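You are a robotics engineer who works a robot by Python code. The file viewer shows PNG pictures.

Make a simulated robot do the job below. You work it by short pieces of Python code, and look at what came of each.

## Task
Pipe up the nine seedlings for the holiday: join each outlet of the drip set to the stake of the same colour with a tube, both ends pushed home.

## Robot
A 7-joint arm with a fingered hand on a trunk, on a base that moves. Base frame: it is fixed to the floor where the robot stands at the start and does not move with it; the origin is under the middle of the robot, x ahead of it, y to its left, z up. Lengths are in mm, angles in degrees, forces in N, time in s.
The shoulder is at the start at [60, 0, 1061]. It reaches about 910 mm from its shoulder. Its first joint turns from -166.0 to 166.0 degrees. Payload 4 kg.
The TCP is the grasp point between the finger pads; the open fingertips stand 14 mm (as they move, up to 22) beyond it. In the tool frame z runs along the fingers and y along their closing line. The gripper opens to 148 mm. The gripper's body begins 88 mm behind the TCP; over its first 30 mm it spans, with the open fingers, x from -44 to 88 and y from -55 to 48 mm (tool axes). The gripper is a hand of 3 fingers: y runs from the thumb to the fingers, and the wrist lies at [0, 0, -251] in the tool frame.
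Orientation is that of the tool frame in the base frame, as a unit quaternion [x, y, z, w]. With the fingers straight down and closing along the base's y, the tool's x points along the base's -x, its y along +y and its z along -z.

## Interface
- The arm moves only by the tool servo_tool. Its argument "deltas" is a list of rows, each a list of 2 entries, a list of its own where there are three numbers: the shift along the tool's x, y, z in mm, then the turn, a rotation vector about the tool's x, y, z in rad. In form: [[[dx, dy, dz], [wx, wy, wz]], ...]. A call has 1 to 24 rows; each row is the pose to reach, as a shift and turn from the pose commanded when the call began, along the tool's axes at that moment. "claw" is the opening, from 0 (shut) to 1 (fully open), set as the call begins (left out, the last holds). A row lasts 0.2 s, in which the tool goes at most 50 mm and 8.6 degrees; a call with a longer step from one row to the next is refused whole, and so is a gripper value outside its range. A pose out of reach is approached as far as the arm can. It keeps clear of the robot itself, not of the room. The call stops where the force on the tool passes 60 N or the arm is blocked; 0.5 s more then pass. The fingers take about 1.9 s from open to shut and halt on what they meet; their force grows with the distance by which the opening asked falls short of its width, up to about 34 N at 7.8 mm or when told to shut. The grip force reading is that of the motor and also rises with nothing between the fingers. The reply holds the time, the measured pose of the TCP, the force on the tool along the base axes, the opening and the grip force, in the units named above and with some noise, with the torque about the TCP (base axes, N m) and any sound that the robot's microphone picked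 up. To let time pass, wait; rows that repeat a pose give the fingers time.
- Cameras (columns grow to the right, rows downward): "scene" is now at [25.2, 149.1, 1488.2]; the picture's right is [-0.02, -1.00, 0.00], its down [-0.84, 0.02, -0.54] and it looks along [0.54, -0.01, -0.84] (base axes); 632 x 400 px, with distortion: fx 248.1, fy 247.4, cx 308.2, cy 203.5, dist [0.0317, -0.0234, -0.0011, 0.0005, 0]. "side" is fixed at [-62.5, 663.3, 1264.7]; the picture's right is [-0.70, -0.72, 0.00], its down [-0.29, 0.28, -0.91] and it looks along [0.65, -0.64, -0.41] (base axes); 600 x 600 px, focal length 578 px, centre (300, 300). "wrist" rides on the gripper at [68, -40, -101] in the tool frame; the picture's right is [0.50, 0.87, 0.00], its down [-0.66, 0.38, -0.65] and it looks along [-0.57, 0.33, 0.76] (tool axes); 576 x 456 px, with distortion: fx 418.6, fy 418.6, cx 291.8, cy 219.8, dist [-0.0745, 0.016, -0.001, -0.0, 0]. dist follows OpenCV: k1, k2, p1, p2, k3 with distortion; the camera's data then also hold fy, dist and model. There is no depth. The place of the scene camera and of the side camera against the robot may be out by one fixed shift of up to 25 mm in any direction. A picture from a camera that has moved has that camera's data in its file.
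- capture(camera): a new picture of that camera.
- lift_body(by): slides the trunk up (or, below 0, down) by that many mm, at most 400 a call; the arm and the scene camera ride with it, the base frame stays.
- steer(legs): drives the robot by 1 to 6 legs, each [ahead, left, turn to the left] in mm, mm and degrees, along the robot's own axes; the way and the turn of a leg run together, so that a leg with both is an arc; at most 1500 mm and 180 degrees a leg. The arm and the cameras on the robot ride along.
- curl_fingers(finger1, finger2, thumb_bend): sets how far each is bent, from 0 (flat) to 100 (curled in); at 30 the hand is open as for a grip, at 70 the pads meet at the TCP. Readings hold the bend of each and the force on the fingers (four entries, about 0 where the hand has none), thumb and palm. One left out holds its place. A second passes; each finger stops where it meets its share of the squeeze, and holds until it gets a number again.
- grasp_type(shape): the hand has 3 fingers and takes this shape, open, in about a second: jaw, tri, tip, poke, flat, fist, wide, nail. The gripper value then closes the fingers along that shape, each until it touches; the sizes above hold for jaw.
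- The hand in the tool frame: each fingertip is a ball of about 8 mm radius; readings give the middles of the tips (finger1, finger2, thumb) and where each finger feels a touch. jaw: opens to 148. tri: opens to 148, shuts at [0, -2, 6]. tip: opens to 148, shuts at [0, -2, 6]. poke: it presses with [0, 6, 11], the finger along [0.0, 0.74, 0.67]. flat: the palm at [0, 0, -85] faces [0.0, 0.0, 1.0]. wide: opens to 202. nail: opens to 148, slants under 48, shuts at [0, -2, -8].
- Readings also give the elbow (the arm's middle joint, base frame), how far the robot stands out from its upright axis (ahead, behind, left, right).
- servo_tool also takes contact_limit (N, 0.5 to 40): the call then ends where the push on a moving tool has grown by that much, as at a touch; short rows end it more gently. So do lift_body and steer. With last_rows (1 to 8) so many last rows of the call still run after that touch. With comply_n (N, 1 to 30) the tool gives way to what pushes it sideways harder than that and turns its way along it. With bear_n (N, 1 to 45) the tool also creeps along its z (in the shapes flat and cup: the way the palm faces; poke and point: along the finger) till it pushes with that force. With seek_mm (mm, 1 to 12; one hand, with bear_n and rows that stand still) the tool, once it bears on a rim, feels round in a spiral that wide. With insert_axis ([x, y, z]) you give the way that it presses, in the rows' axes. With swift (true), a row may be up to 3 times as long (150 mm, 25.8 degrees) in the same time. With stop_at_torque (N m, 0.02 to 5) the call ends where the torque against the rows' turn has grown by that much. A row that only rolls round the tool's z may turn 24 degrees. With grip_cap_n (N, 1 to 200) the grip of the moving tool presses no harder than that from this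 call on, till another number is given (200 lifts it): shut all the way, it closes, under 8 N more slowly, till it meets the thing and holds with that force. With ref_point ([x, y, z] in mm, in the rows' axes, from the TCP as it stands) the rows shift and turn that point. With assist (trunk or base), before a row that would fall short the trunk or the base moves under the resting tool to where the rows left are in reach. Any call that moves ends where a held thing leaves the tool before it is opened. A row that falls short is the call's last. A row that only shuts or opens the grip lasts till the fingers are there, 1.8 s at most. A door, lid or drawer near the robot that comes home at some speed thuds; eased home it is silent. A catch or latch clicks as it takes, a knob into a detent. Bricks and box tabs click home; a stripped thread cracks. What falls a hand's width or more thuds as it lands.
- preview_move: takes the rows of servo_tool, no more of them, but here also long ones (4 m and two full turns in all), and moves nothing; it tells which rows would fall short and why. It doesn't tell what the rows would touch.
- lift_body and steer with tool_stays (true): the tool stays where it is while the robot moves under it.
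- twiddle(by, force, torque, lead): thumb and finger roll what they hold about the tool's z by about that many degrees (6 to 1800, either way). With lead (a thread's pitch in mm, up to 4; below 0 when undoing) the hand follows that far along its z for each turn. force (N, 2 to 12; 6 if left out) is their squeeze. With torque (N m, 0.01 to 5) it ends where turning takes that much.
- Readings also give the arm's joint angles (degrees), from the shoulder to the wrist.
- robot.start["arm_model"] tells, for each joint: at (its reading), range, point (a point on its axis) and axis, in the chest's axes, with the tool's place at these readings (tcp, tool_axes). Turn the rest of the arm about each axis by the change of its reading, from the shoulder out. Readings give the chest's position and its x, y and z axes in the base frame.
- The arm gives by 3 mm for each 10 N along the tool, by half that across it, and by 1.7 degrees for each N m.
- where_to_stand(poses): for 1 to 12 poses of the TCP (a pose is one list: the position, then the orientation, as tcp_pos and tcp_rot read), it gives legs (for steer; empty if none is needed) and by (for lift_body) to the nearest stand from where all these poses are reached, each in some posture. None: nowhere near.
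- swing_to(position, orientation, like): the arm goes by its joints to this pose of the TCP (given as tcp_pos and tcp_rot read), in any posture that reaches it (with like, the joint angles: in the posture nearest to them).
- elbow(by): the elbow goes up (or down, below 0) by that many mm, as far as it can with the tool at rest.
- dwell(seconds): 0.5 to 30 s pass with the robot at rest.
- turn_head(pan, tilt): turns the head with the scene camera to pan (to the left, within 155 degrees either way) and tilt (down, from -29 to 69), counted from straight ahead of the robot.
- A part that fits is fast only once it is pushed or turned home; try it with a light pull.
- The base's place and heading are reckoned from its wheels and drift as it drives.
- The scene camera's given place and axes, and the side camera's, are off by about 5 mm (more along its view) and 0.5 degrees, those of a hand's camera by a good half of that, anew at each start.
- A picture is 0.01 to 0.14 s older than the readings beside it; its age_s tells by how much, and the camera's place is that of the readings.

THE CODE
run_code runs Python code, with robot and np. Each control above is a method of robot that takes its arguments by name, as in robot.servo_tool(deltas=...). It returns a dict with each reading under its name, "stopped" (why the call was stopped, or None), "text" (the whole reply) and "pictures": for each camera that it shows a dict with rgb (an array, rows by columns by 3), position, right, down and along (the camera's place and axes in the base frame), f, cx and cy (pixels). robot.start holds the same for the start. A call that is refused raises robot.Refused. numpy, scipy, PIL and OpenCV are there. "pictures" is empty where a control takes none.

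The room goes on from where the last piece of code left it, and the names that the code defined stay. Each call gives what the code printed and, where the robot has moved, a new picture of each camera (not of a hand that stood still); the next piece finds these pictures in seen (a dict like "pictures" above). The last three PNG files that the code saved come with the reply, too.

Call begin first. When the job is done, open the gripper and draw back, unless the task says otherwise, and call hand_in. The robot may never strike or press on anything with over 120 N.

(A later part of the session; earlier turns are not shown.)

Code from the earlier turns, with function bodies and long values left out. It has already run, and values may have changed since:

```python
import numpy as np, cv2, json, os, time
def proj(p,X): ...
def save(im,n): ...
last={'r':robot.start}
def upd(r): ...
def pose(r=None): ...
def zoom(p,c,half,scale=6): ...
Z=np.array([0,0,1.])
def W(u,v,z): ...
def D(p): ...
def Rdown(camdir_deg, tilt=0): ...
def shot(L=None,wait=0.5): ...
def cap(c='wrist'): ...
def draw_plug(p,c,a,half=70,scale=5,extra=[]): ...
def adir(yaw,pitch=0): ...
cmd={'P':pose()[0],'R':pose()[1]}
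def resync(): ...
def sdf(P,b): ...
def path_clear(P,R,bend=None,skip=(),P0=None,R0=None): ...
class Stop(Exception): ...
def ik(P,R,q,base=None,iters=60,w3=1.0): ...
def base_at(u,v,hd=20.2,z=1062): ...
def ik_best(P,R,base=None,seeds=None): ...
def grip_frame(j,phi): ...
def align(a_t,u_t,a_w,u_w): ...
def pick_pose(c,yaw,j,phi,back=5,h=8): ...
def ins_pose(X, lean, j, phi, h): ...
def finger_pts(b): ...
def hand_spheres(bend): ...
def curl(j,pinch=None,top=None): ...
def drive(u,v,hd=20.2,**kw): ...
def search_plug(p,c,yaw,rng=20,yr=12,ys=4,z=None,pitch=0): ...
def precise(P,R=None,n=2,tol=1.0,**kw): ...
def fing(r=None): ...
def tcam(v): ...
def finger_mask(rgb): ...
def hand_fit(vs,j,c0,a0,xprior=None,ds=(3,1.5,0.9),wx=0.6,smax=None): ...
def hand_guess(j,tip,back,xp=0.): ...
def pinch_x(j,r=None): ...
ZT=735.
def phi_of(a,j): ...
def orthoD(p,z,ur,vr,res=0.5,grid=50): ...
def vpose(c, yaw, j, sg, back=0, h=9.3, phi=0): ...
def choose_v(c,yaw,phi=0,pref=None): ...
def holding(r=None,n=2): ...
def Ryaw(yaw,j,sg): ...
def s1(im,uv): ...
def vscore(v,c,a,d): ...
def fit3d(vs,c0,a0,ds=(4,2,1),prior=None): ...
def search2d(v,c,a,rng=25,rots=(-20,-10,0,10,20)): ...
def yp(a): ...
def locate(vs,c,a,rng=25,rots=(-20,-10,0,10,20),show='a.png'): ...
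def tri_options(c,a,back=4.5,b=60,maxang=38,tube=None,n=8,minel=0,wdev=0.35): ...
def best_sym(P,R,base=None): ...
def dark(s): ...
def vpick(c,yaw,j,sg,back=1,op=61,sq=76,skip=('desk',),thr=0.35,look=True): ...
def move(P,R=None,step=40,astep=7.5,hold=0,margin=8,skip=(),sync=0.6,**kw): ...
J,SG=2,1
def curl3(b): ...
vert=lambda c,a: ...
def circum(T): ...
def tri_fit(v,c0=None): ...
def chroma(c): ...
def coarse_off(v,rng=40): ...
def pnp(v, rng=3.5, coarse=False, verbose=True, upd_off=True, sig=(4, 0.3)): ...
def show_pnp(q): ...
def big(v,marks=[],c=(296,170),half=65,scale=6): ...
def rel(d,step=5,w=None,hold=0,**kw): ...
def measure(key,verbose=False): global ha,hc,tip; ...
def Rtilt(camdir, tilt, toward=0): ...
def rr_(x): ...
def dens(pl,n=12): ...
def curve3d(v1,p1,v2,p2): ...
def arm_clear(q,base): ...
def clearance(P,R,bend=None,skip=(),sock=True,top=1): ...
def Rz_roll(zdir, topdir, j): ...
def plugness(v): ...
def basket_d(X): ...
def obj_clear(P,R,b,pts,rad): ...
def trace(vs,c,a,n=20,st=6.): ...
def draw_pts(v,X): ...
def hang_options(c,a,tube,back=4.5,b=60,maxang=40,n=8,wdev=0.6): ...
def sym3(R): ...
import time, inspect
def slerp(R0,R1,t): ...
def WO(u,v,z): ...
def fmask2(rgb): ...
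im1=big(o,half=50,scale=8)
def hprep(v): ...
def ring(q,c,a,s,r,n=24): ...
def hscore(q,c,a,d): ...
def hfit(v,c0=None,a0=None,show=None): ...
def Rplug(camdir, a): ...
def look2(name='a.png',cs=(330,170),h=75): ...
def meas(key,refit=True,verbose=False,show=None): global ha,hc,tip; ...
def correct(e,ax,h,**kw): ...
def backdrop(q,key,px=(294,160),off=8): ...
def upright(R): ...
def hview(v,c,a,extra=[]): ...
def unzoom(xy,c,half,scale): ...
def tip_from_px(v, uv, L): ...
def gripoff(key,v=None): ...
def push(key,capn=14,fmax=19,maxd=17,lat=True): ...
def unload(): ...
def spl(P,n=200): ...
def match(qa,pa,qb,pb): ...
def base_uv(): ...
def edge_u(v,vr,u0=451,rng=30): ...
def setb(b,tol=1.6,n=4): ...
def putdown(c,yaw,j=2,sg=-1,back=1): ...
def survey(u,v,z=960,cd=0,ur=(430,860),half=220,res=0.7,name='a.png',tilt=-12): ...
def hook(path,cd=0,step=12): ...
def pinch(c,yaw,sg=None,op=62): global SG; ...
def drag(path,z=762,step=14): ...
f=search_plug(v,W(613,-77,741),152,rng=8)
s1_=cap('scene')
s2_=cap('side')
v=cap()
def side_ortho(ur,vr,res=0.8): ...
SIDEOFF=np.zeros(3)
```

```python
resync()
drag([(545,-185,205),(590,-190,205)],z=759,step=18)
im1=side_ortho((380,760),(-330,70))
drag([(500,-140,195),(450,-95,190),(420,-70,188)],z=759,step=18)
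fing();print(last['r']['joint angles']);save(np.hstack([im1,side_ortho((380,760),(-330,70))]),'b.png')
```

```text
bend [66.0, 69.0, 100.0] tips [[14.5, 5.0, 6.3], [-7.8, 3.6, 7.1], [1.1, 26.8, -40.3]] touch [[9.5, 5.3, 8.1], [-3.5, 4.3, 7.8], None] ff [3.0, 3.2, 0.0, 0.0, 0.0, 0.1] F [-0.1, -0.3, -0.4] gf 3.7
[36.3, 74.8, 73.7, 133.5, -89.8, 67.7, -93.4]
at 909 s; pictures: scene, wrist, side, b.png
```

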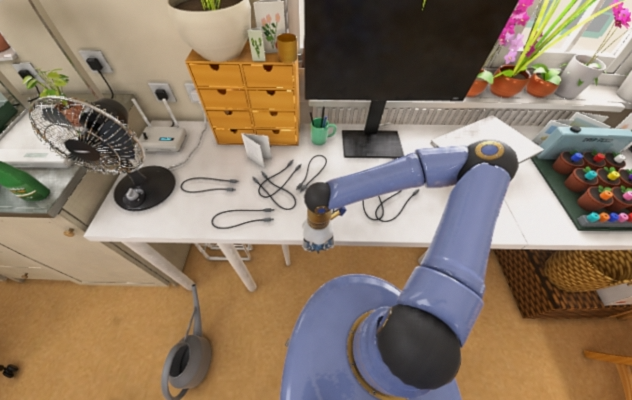

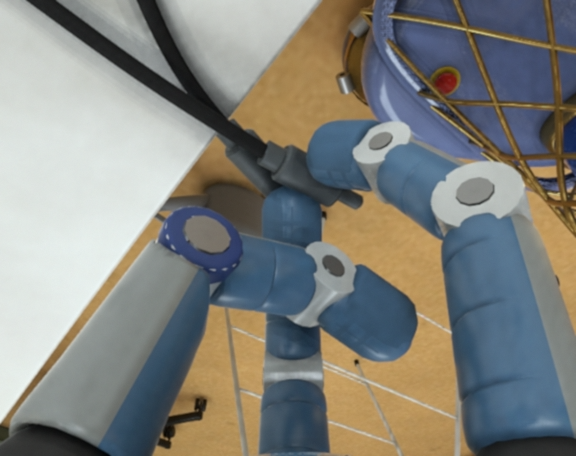

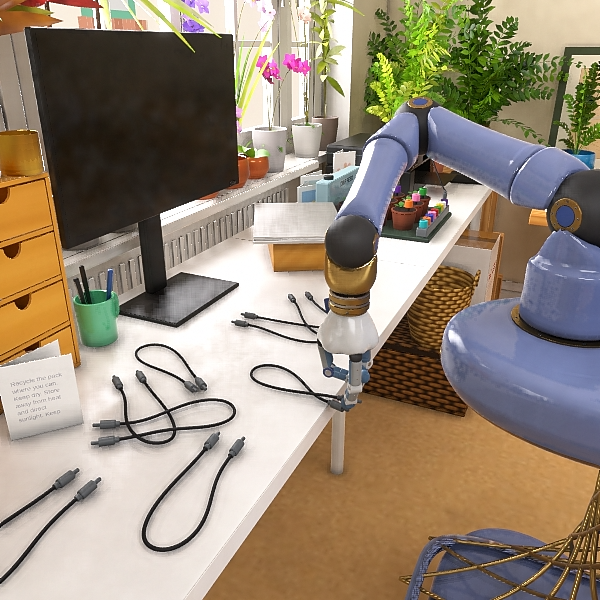

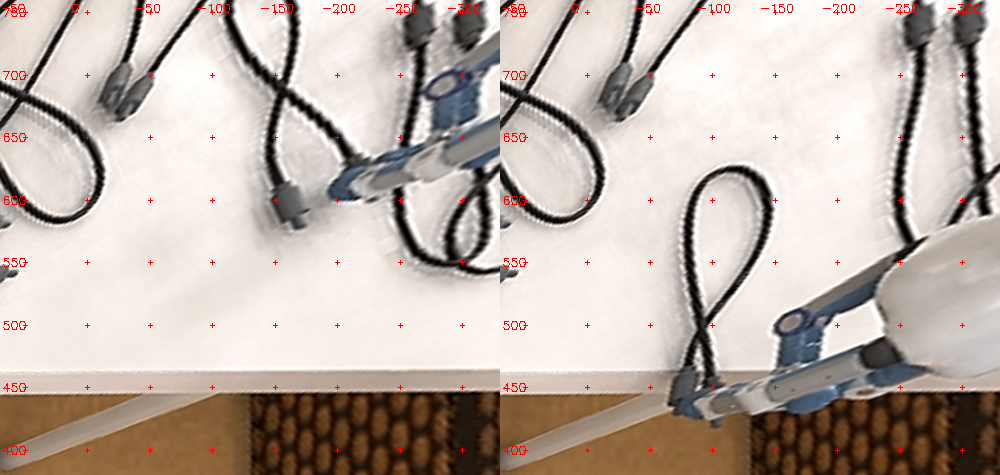

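```python
SIDEOFF=W(-10,13,0)
drag([(515,-95,190)],z=759,step=18)
drag([(510,-30,190)],z=757,step=18);im1=side_ortho((380,760),(-330,70))
drag([(510,-40,190)],z=751,step=18)
drag([(505,-120,200),(500,-180,205)],z=751,step=16)
fing();print(last['r']['joint angles']);save(np.hstack([im1,side_ortho((380,760),(-330,70))]),'b.png')
```

```text
move: stopped stopped in row 3: the held thing left the tool; the commanded pose is now the measured one err 82.3 1.7
[37.0, 74.3, 73.5, 130.2, -87.2, 67.2, -98.5]
Traceback (most recent call last):
  File "code135", line 2, in <module>
    drag([(515,-95,190)],z=759,step=18)
    ~~~~^^^^^^^^^^^^^^^^^^^^^^^^^^^^^^^
  File "code132", line 11, in drag
    c=W(p[0],p[1],741);P,R=vpose(c,p[2],2,SG,1);P[2]=z;move(P,R,step=step,skip=['desk'])
                                                       ~~~~^^^^^^^^^^^^^^^^^^^^^^^^^^^^^
  File "code51", line 42, in move
    if r['stopped'] or e>15 or ea>5: print(r['joint angles']);raise Stop('move failed')
                                                              ^^^^^^^^^^^^^^^^^^^^^^^^^
Stop: move failed
at 909 s; pictures: scene, wrist, side
```

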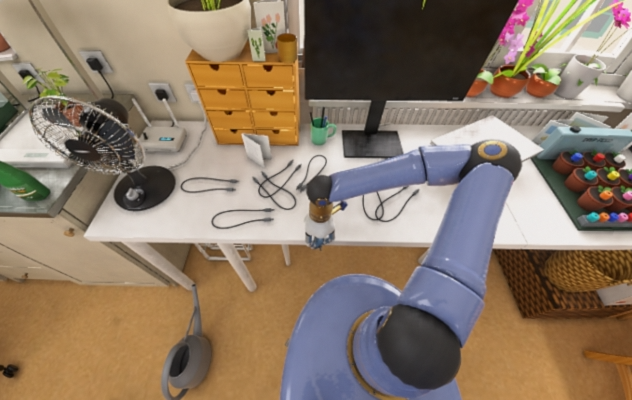

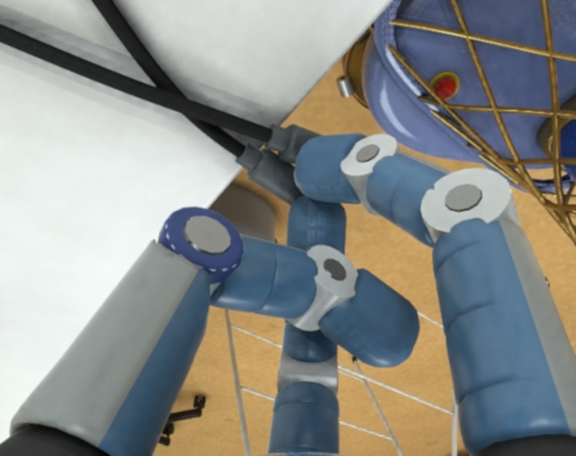

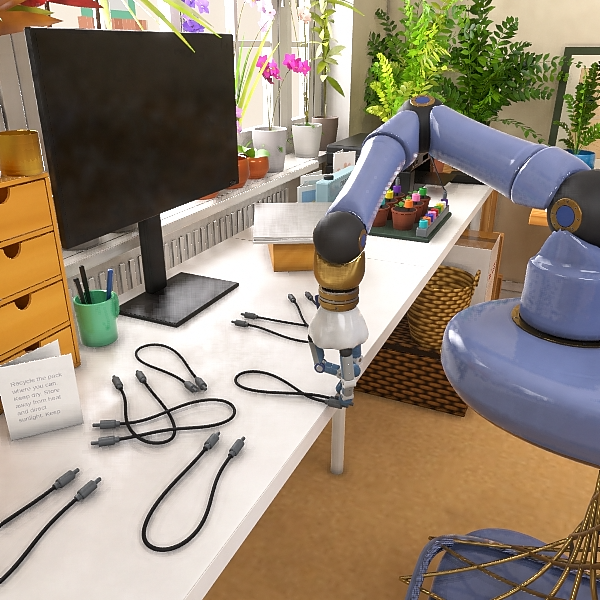

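```python
resync();rel(Z*60,step=6)
move(W(500,-100,900),Rdown(60));upd(robot.elbow(by=250));resync();print(last['r']['joint angles'])
setb([45,45,100]);setb([35,35,35])
v=survey(480,-80,z=940,ur=(380,800))
```

```text
[9.7, 20.1, 30.0, 119.4, -14.8, 43.8, -90.4]
at 924 s; pictures: scene, wrist, side, a.png
```

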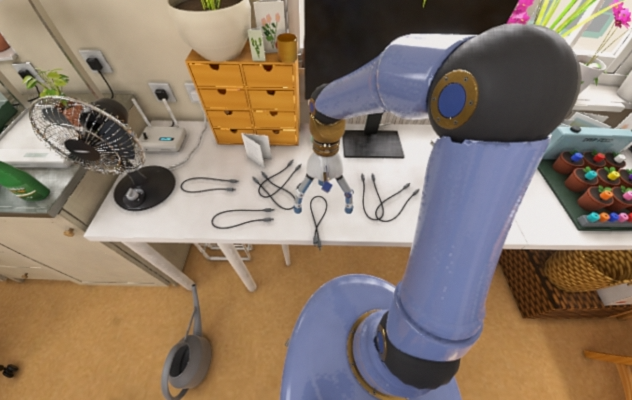

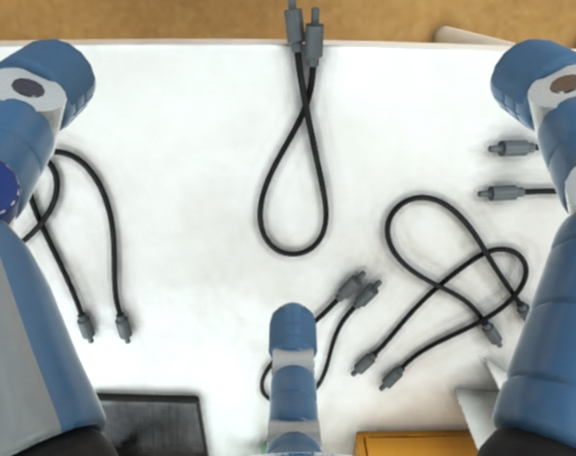

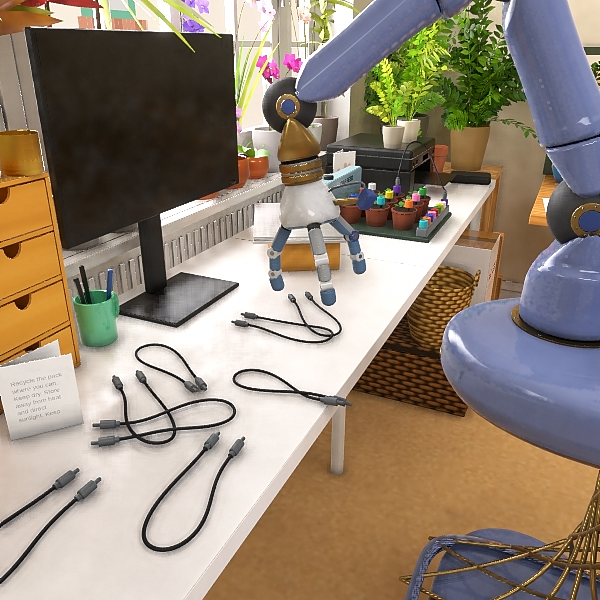

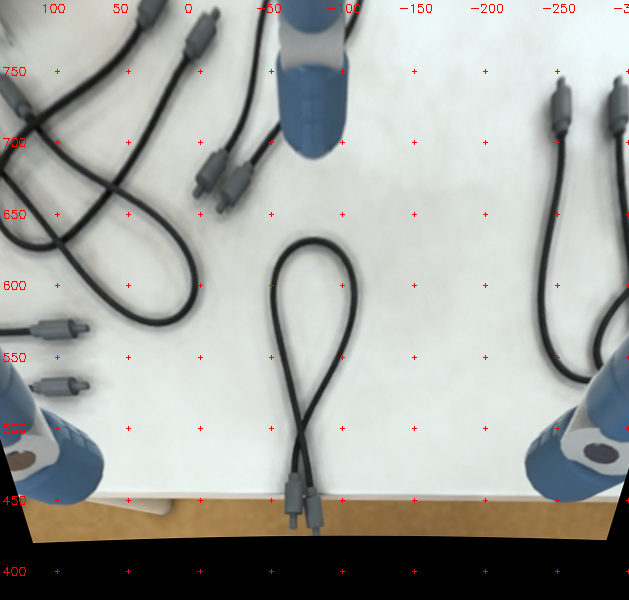

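```python
def hook(path,cd=0,step=12,spread=None):
    setb([69,69,69]);R=Rdown(cd);p0=path[0]
    if np.linalg.norm((cmd['P']-W(p0[0],p0[1],0))[:2])>10 and cmd['P'][2]<795: move(cmd['P']+Z*(800-cmd['P'][2]),skip=['desk'])
    move(W(p0[0],p0[1],800),R);precise(W(p0[0],p0[1],762),R,skip=['desk'])
    move(W(p0[0],p0[1],744),R,step=1.5,contact_limit=2,skip=['desk']);z=pose()[0][2];print('touch z',z)
    if z>752.5: move(cmd['P']+Z*40,skip=['desk'],margin=None);raise Stop('early touch')
    for p in path[1:]:
        Pn=W(p[0],p[1],cmd['P'][2]);c=path_clear(Pn,R,skip=['desk'])
        if c[0]<8: print('clear',c);break
        r=rel(Pn-cmd['P'],step=step,bear_n=1.5)
        if r['stopped']: print(r['stopped'])
    if spread:
        rel(Z*0.7)
        for b in spread: curl3(b)
    move(cmd['P']+Z*60,R,step=15,skip=['desk'],margin=None)
hook([(600,-80),(650,-125),(715,-170)],cd=-25,spread=(62,56,52,58,66))
setb([35,35,35]);v=survey(520,-170,z=960,ur=(420,840))
```

```text
touch z 750.6
stopped in row 2: the held thing left the tool; the commanded pose is now the measured one
stopped in row 3: the held thing left the tool; the commanded pose is now the measured one
at 947 s; pictures: scene, wrist, side, a.png
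```

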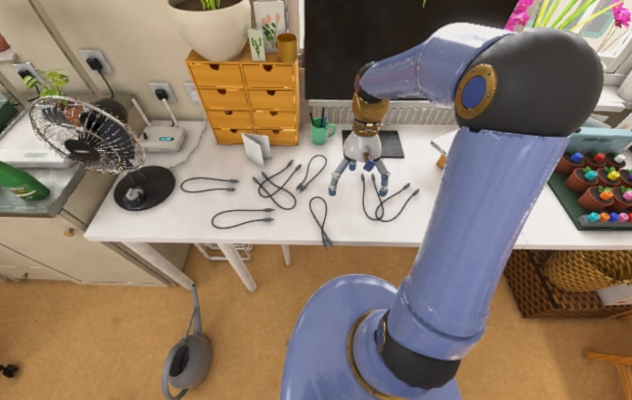

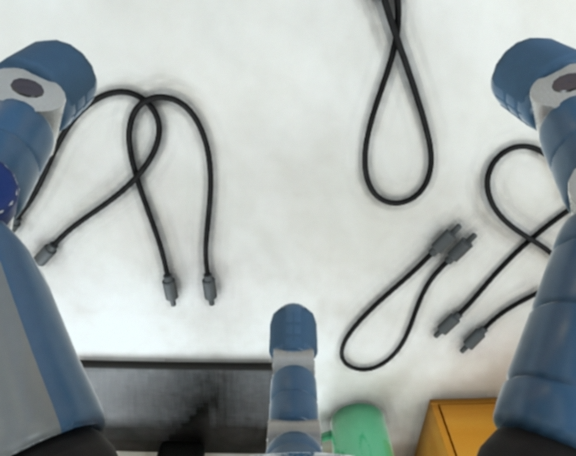

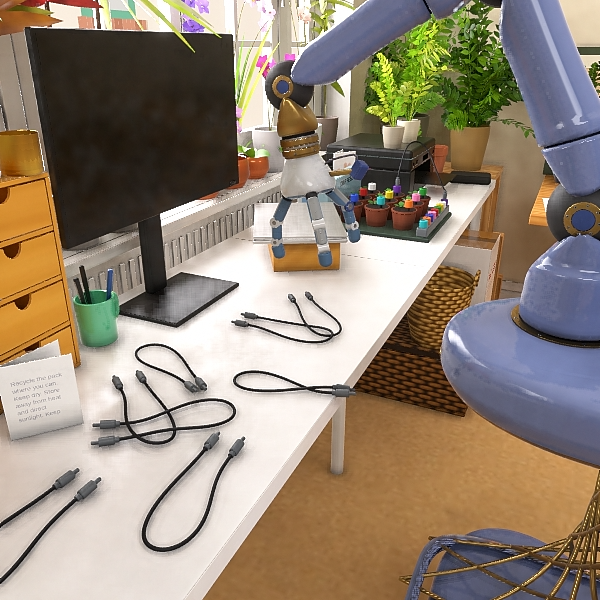

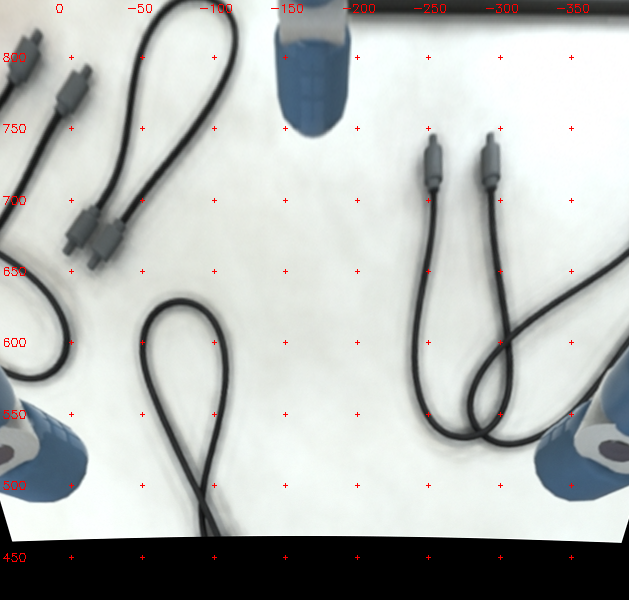

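```python
move(W(470,-130,840),Rdown(60));va=shot()
move(W(470,-90,900),Rtilt(0,10));vb=shot()
save(np.hstack([va['rgb'],vb['rgb']]),'b.png');save(orthoD(vb,ZT+3,(380,660),(-220,20),res=0.4),'a.png')
```

```text
at 953 s; pictures: scene, wrist, side, b.png, a.png
```

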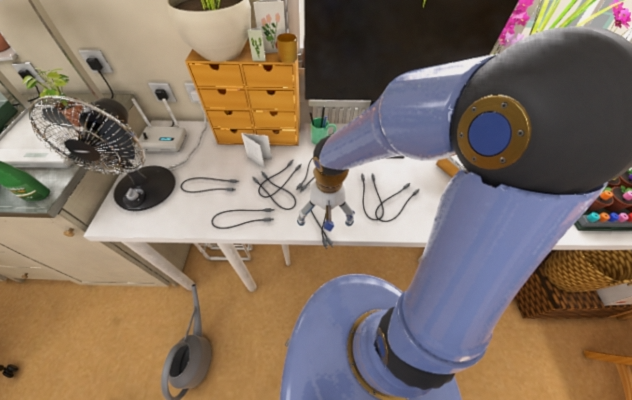

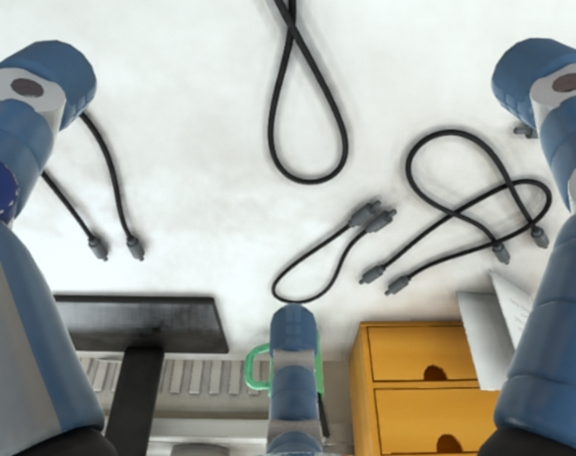

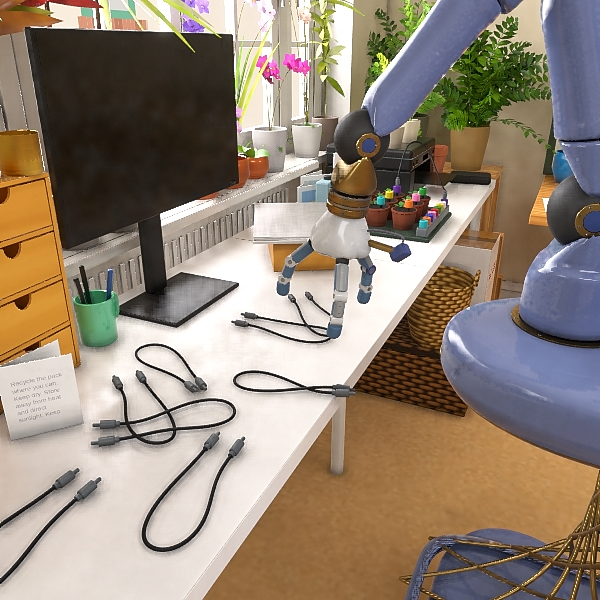

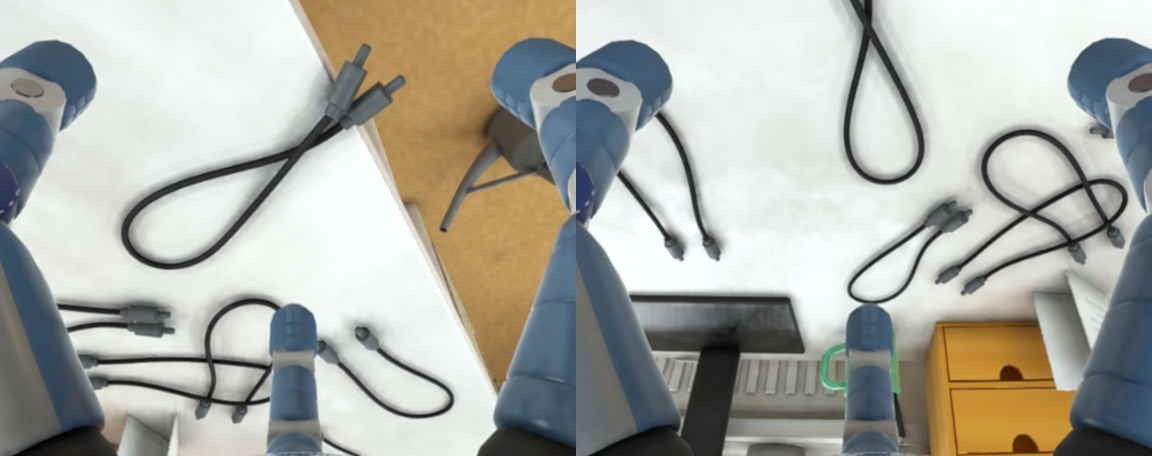

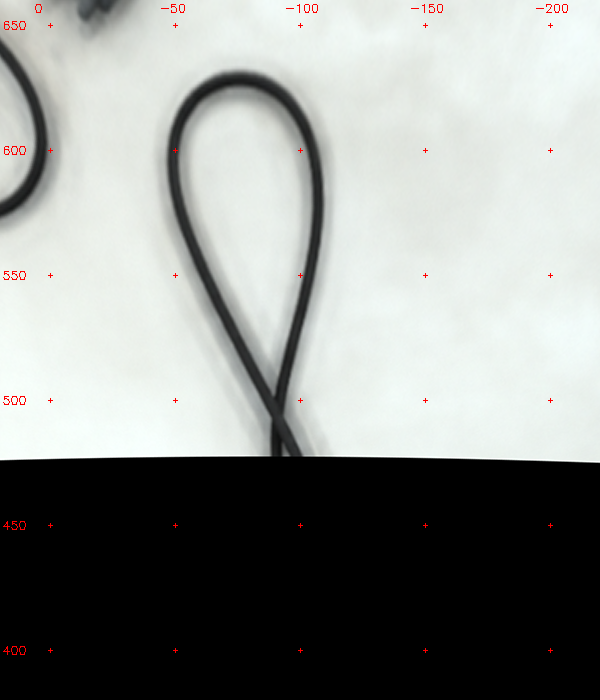

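```python
setb([68,68,68]);R=Rdown(0)
move(W(598,-78,800),R);precise(W(598,-78,762),R,skip=['desk'])
move(W(598,-78,744),R,step=1.5,contact_limit=2,skip=['desk']);print(pose()[0][2])
rel(-Z*0.8,hold=2);print(last['r'].get('mean force'))
ims=[]
for k in range(4):
    r=rel(adir(5)*8,step=2,hold=2);print(D(pose()[0]).round(1),D(r.get('mean force') or r['contact_force']),r['finger forces'],r['stopped'])
    if k%2: ims.append(side_ortho((400,700),(-200,0)))
    if abs(D(r['contact_force'])[0])>8: break
save(np.hstack(ims),'a.png')
```

```text
750.7
[0.07, 0.14, 1.1]
[606.3 -76.9 750.5] [-0.61 -0.01  2.26] [0.1, 0.0, 0.0, 0.1, 1.2, 0.0] None
[615.4 -76.4 749.4] [-0.48 -0.29  3.14] [1.8, 0.0, 0.0, 0.0, 2.1, 0.0] None
[617.7 -76.2 749.2] [-0.14 -0.38  2.  ] [0.6, 0.1, 0.0, 0.0, 0.3, 0.0] stopped in row 3: the held thing left the tool; the commanded pose is now the measured one
[625.9 -76.2 750.1] [0.11 0.27 0.31] [0.0, 0.0, 0.0, 0.0, 0.0, 0.0] None
at 968 s; pictures: scene, wrist, side, a.png
```

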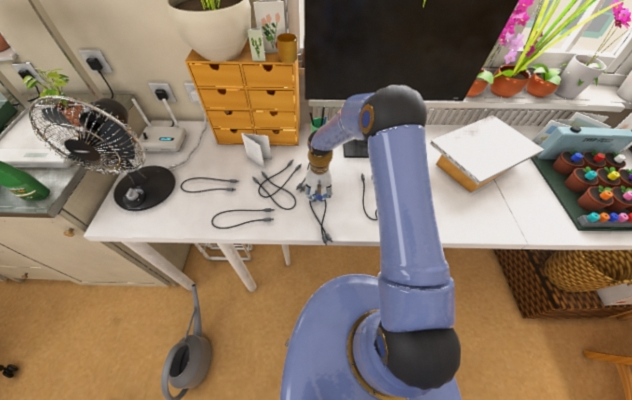

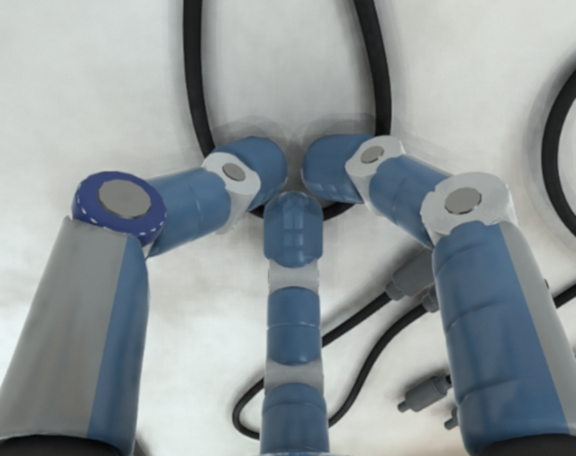

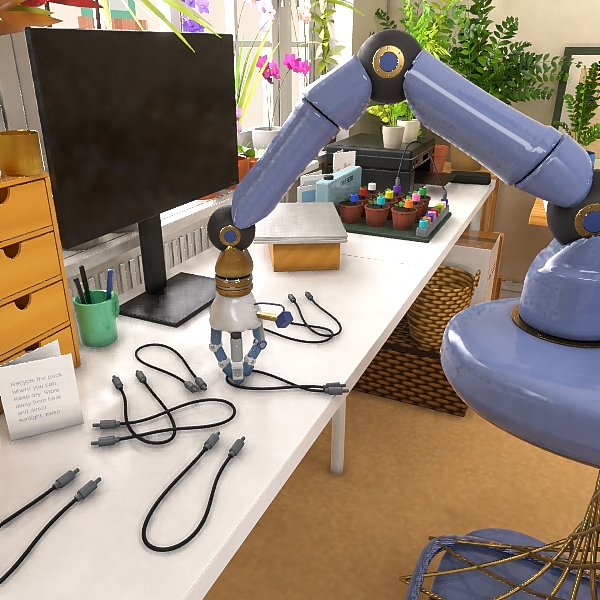

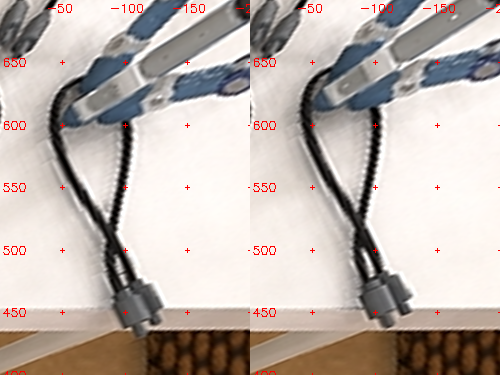

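```python
def slide(path,z,step=12):
    for p in path:
        Pn=W(p[0],p[1],z);c=path_clear(Pn,cmd['R'],skip=['desk'])
        if c[0]<8: raise Stop('clear %s'%(c,))
        for k in range(8):
            r=rel(Pn-cmd['P'],step=step)
            if not r['stopped']: break
            if 'left the tool' not in r['stopped']: raise Stop(r['stopped'])
def hook(path,cd=0,step=12,spread=None):
    setb([68,68,68]);R=Rdown(cd);p0=path[0]
    if np.linalg.norm((cmd['P']-W(p0[0],p0[1],0))[:2])>10 and cmd['P'][2]<795: move(cmd['P']+Z*(800-cmd['P'][2]),skip=['desk'])
    move(W(p0[0],p0[1],800),R);precise(W(p0[0],p0[1],762),R,skip=['desk'])
    move(W(p0[0],p0[1],744),R,step=1.5,contact_limit=2,skip=['desk']);z=pose()[0][2];print('touch z',z)
    if z>753: move(cmd['P']+Z*40,skip=['desk'],margin=None);raise Stop('early touch')
    slide(path[1:],cmd['P'][2]+0.4,step)
    if spread:
        for b in spread: curl3(b)
    rel(Z*60,step=15)
slide([(660,-115),(715,-165)],750.3)
ims=[]
for b in (62,56,51,57,66):
    curl3(b)
    if b in(56,51,66): ims.append(side_ortho((460,800),(-260,-20)))
rel(Z*60,step=15);save(np.hstack(ims),'b.png')
setb([35,35,35]);v=survey(520,-150,z=960,ur=(420,840))
```

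```text
at 984 s; pictures: scene, wrist, side, b.png, a.png
```

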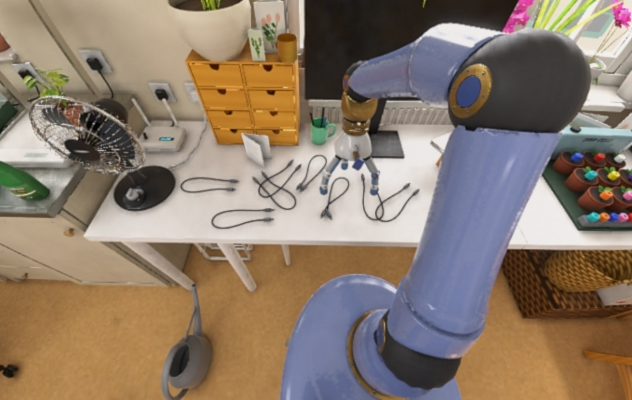

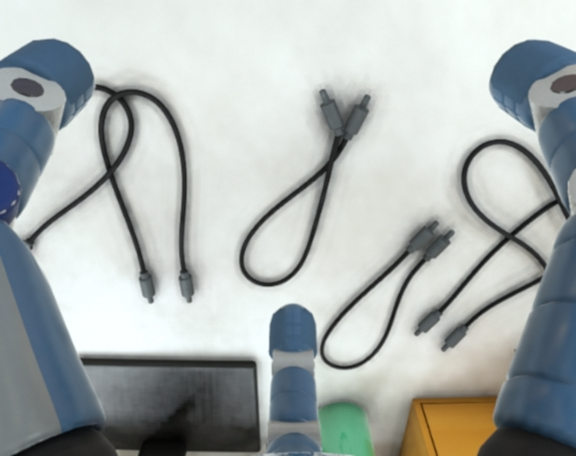

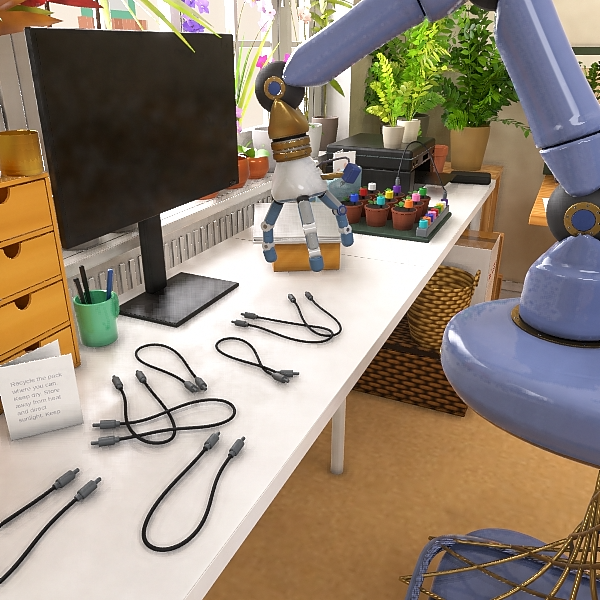

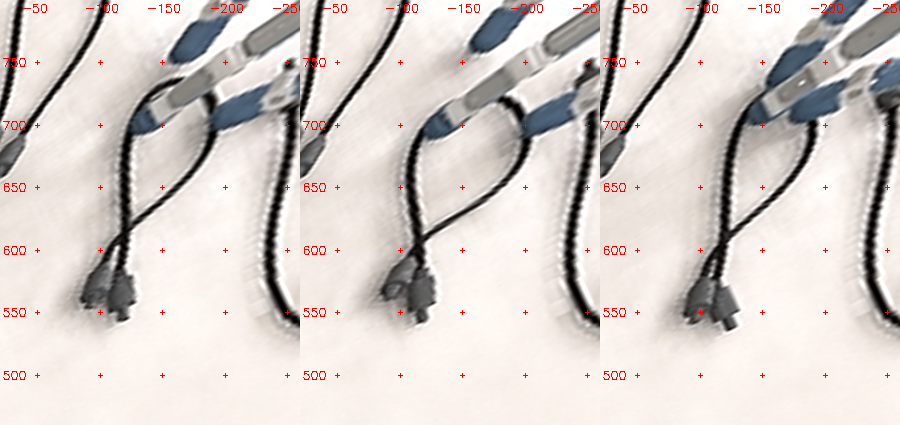

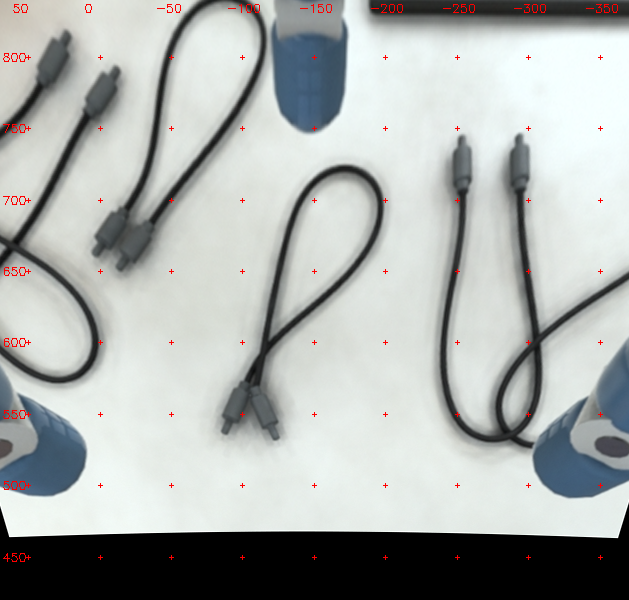

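```python
def pinch(c,yaw,sg=None,op=62,back=1,thr=0.35):
    global SG
    if sg is None:
        o=[x for x in choose_v(c,yaw) if x[0]==2];print(o);sg=min(o,key=lambda x:abs(x[5][6]))[1]
    SG=sg
    if last['r']['bend'][2]<95: setb([45,45,45]);setb([45,45,100])
    setb([op,op,100])
    return vpick(c,yaw,2,sg,back=back,op=op,sq=75,thr=thr)
drive(10,-200)
v=survey(520,-150,z=930,name=None)
f=search_plug(v,W(552,-117,741),205,rng=10);print(D(f[0]),f[1:])
cB,yB,Rp=pinch(f[0],f[1],sg=1,op=64,back=-2)
drag([(552,-115,195)],z=768,step=12)
drag([(548,-45,190)],z=766,step=20);im1=side_ortho((400,760),(-280,20))
drag([(545,-50,190)],z=751.5,step=18)
drag([(520,-130,200),(497,-195,205)],z=751.5,step=18);im2=side_ortho((400,760),(-280,20))
drag([(455,-140,195)],z=754,step=18)
fing();save(np.hstack([im1,im2,side_ortho((400,760),(-280,20))]),'b.png')
```

```text
base [   7.9  -202.69] 20.0 None
[ 552.18 -114.96  741.  ] (np.float64(204.24168762193003), np.float64(0.0), np.float64(0.4901003837585449))
plug [ 554.44 -114.55  741.  ] [203.56   0.     0.56] shift [2.26 0.42 0.  ]
touch dz -0.2
  bend [67.0, 67.0, 100.0] tips [[11.9, 5.1, 6.9], [-12.1, 4.4, 6.6], [0.3, 27.5, -41.8]] touch [[5.0, 6.0, 8.5], [-7.1, 4.5, 7.1], None] ff [4.2, 4.2, 0.0, 0.1, 0.0, 0.0] F [-0.8, -0.5, -0.1] gf 4.9
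  bend [67.0, 67.0, 100.0] tips [[12.2, 6.3, 6.8], [-12.1, 4.4, 6.6], [-0.3, 27.1, -41.8]] touch [[6.8, 5.7, 7.7], [-5.8, 4.5, 8.4], None] ff [4.2, 4.1, 0.1, 0.1, 0.0, 0.1] F [0.3, 0.0, -0.1] gf 4.2
at 1012 s; pictures: scene, wrist, side, a.png, b.png
```

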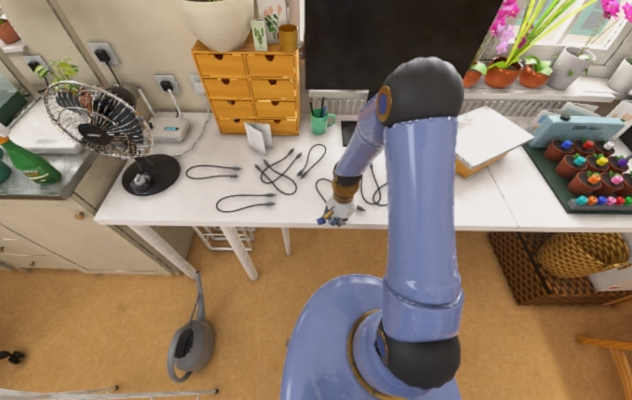

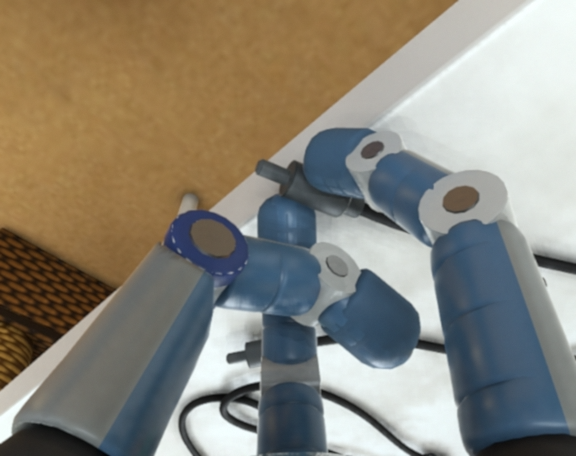

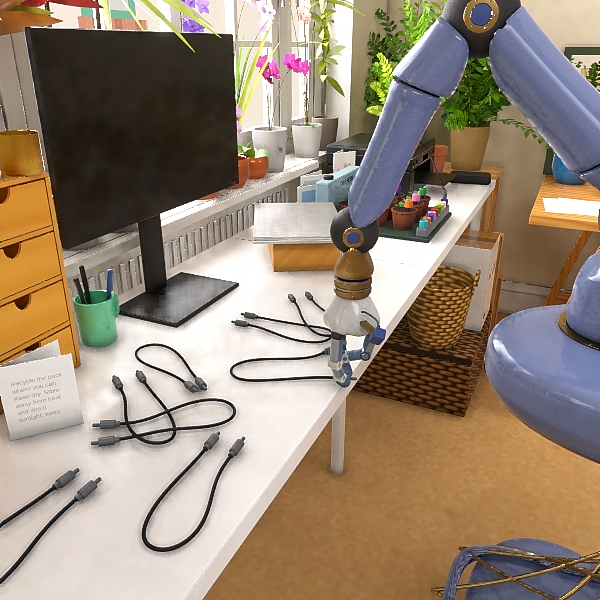

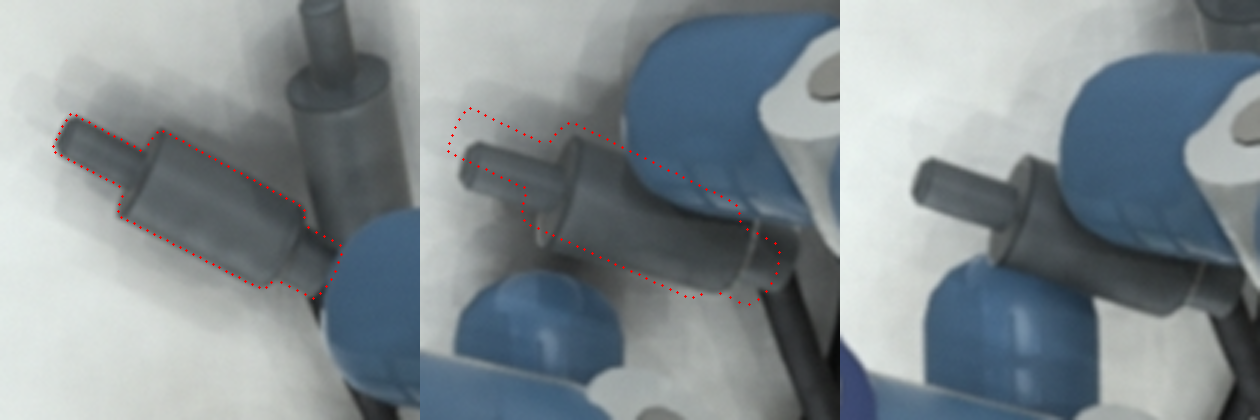

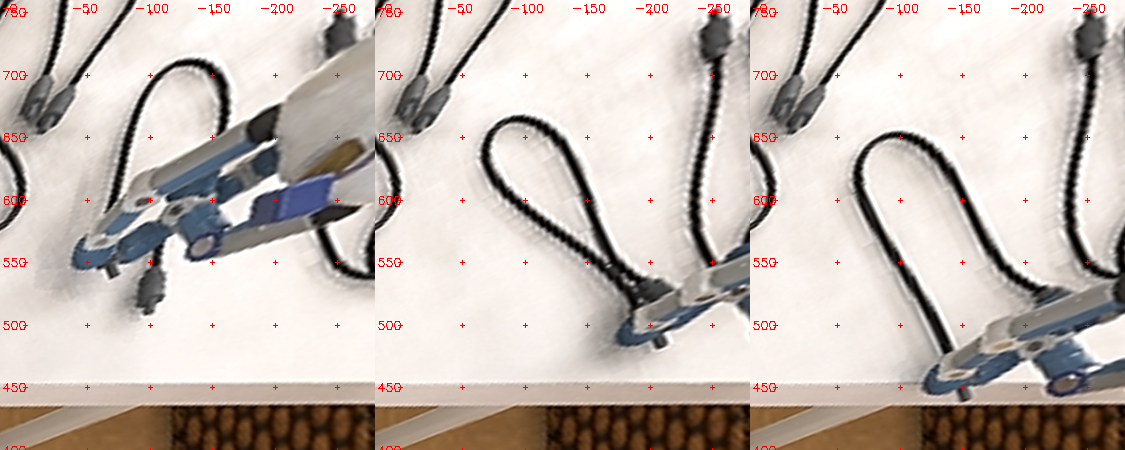

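```python
drag([(425,-112,190)],z=753,step=18);drag([(410,-100,185)],z=747,step=12)
fing();v=cap();s_=side_ortho((400,760),(-280,20))
save(np.hstack([s_,cv2.resize(v['rgb'],(568,450))]),'b.png')
```

```text
bend [67.0, 67.0, 100.0] tips [[12.2, 6.3, 6.8], [-12.1, 4.4, 6.6], [-0.3, 27.1, -41.8]] touch [[6.8, 5.7, 7.7], [-6.2, 3.8, 7.3], None] ff [4.2, 4.1, 0.0, 0.0, 0.0, 0.1] F [-0.3, 0.6, -0.1] gf 4.6
at 1015 s; pictures: scene, wrist, side, b.png
```

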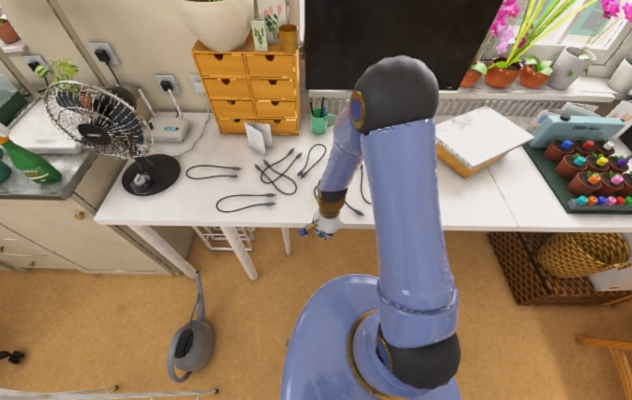

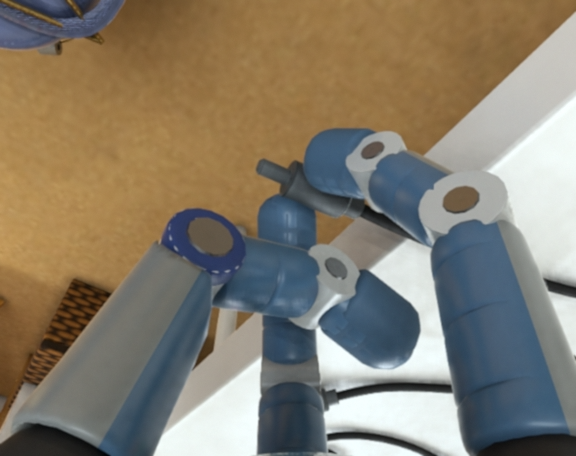

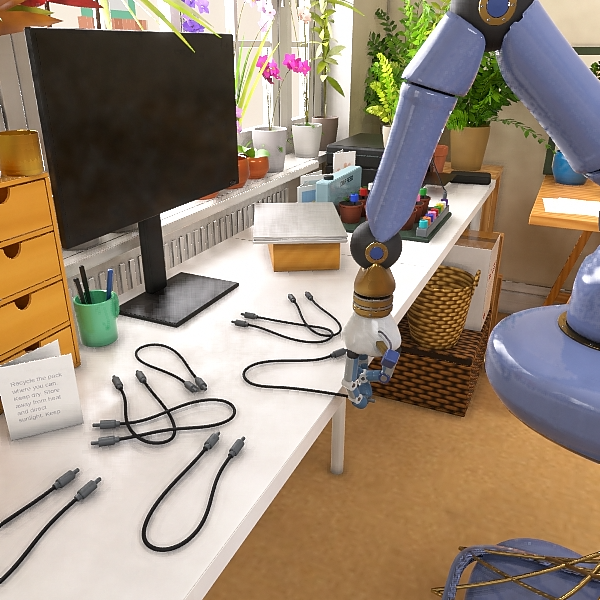

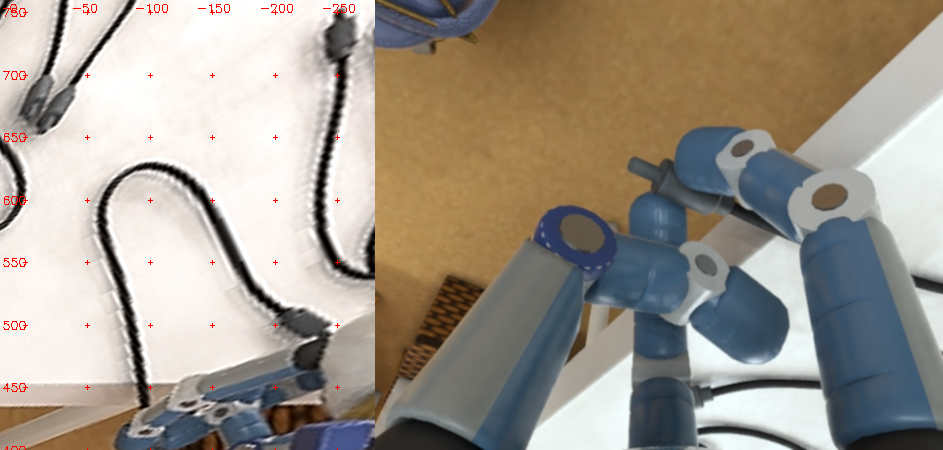

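```python
def release_edge():
    rel(-Z*3,step=3);curl(2,64);curl(2,58);rel(Z*45,step=10)
    setb([45,45,100]);setb([52,52,52])
release_edge()
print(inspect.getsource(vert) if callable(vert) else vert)
move(W(410,-108,790),Rdown(0));va=shot()
move(W(415,-120,785),Rdown(60));vb=shot()
save(np.hstack([va['rgb'],vb['rgb']]),'b.png')
c,a,s=locate([va,vb],W(425,-108,720),-Z,rng=30)
```

```text
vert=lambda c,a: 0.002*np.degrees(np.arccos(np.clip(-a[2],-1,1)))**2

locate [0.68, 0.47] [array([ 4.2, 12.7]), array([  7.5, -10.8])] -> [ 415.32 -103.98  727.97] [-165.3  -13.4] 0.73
at 1031 s; pictures: scene, wrist, side, b.png, a.png
```

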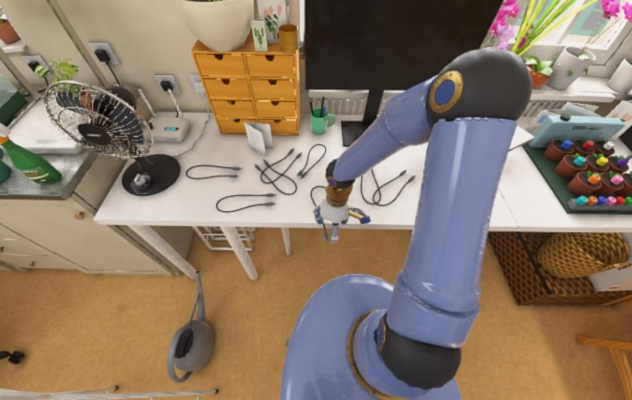

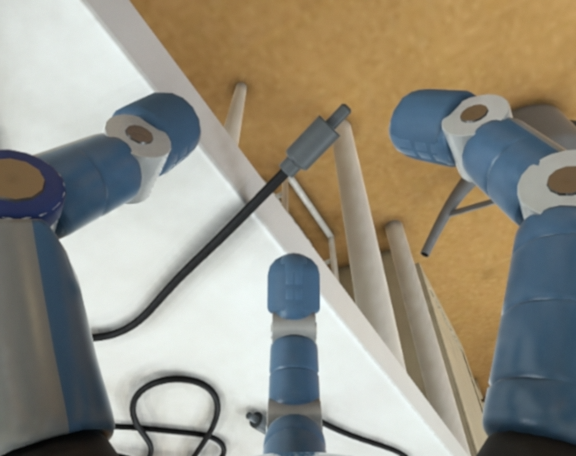

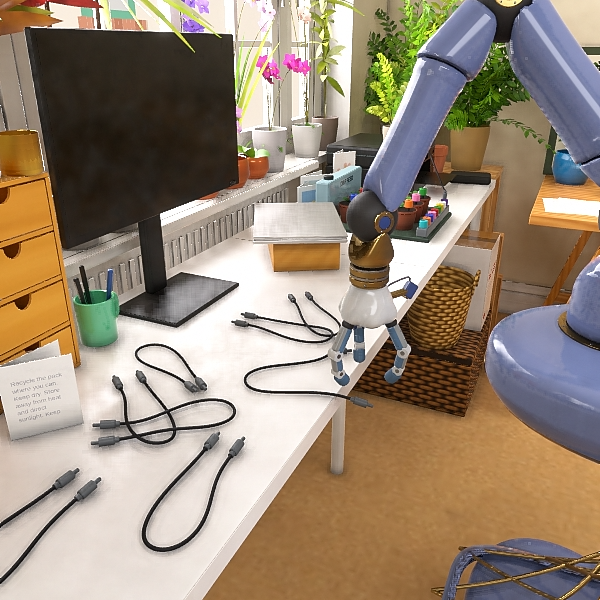

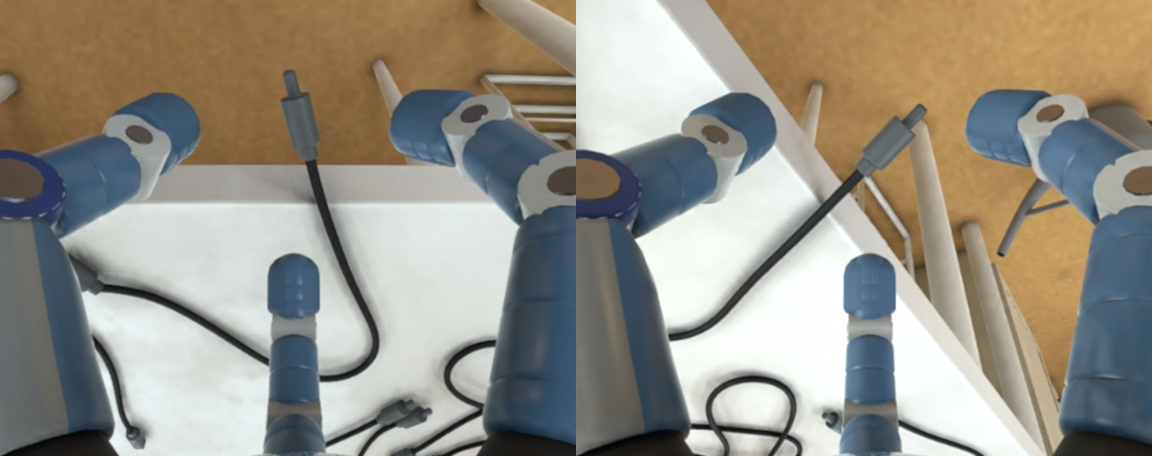

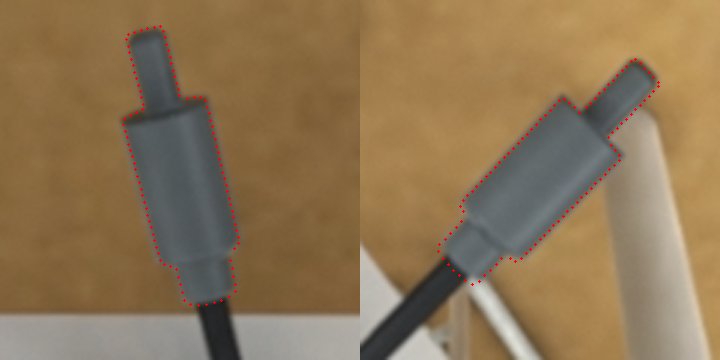

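```python
upd(robot.dwell(seconds=6));v1_=cap()
c1_,a1_,s=fit3d([v1_],c,a,ds=(2,1),prior=lambda cc,aa:0.004*(np.linalg.norm((cc-17.5*aa)-(c-17.5*a))/1)**2);print(D(c1_),yp(a1_),s)
save(np.hstack([draw_plug(vb,c,a,60,5),draw_plug(v1_,c,a,60,5)]),'a.png')
```

```text
[ 415.03 -103.87  727.55] [-165.   -13.5] 0.7665242704271006
at 1037 s; pictures: scene, wrist, side, a.png
```

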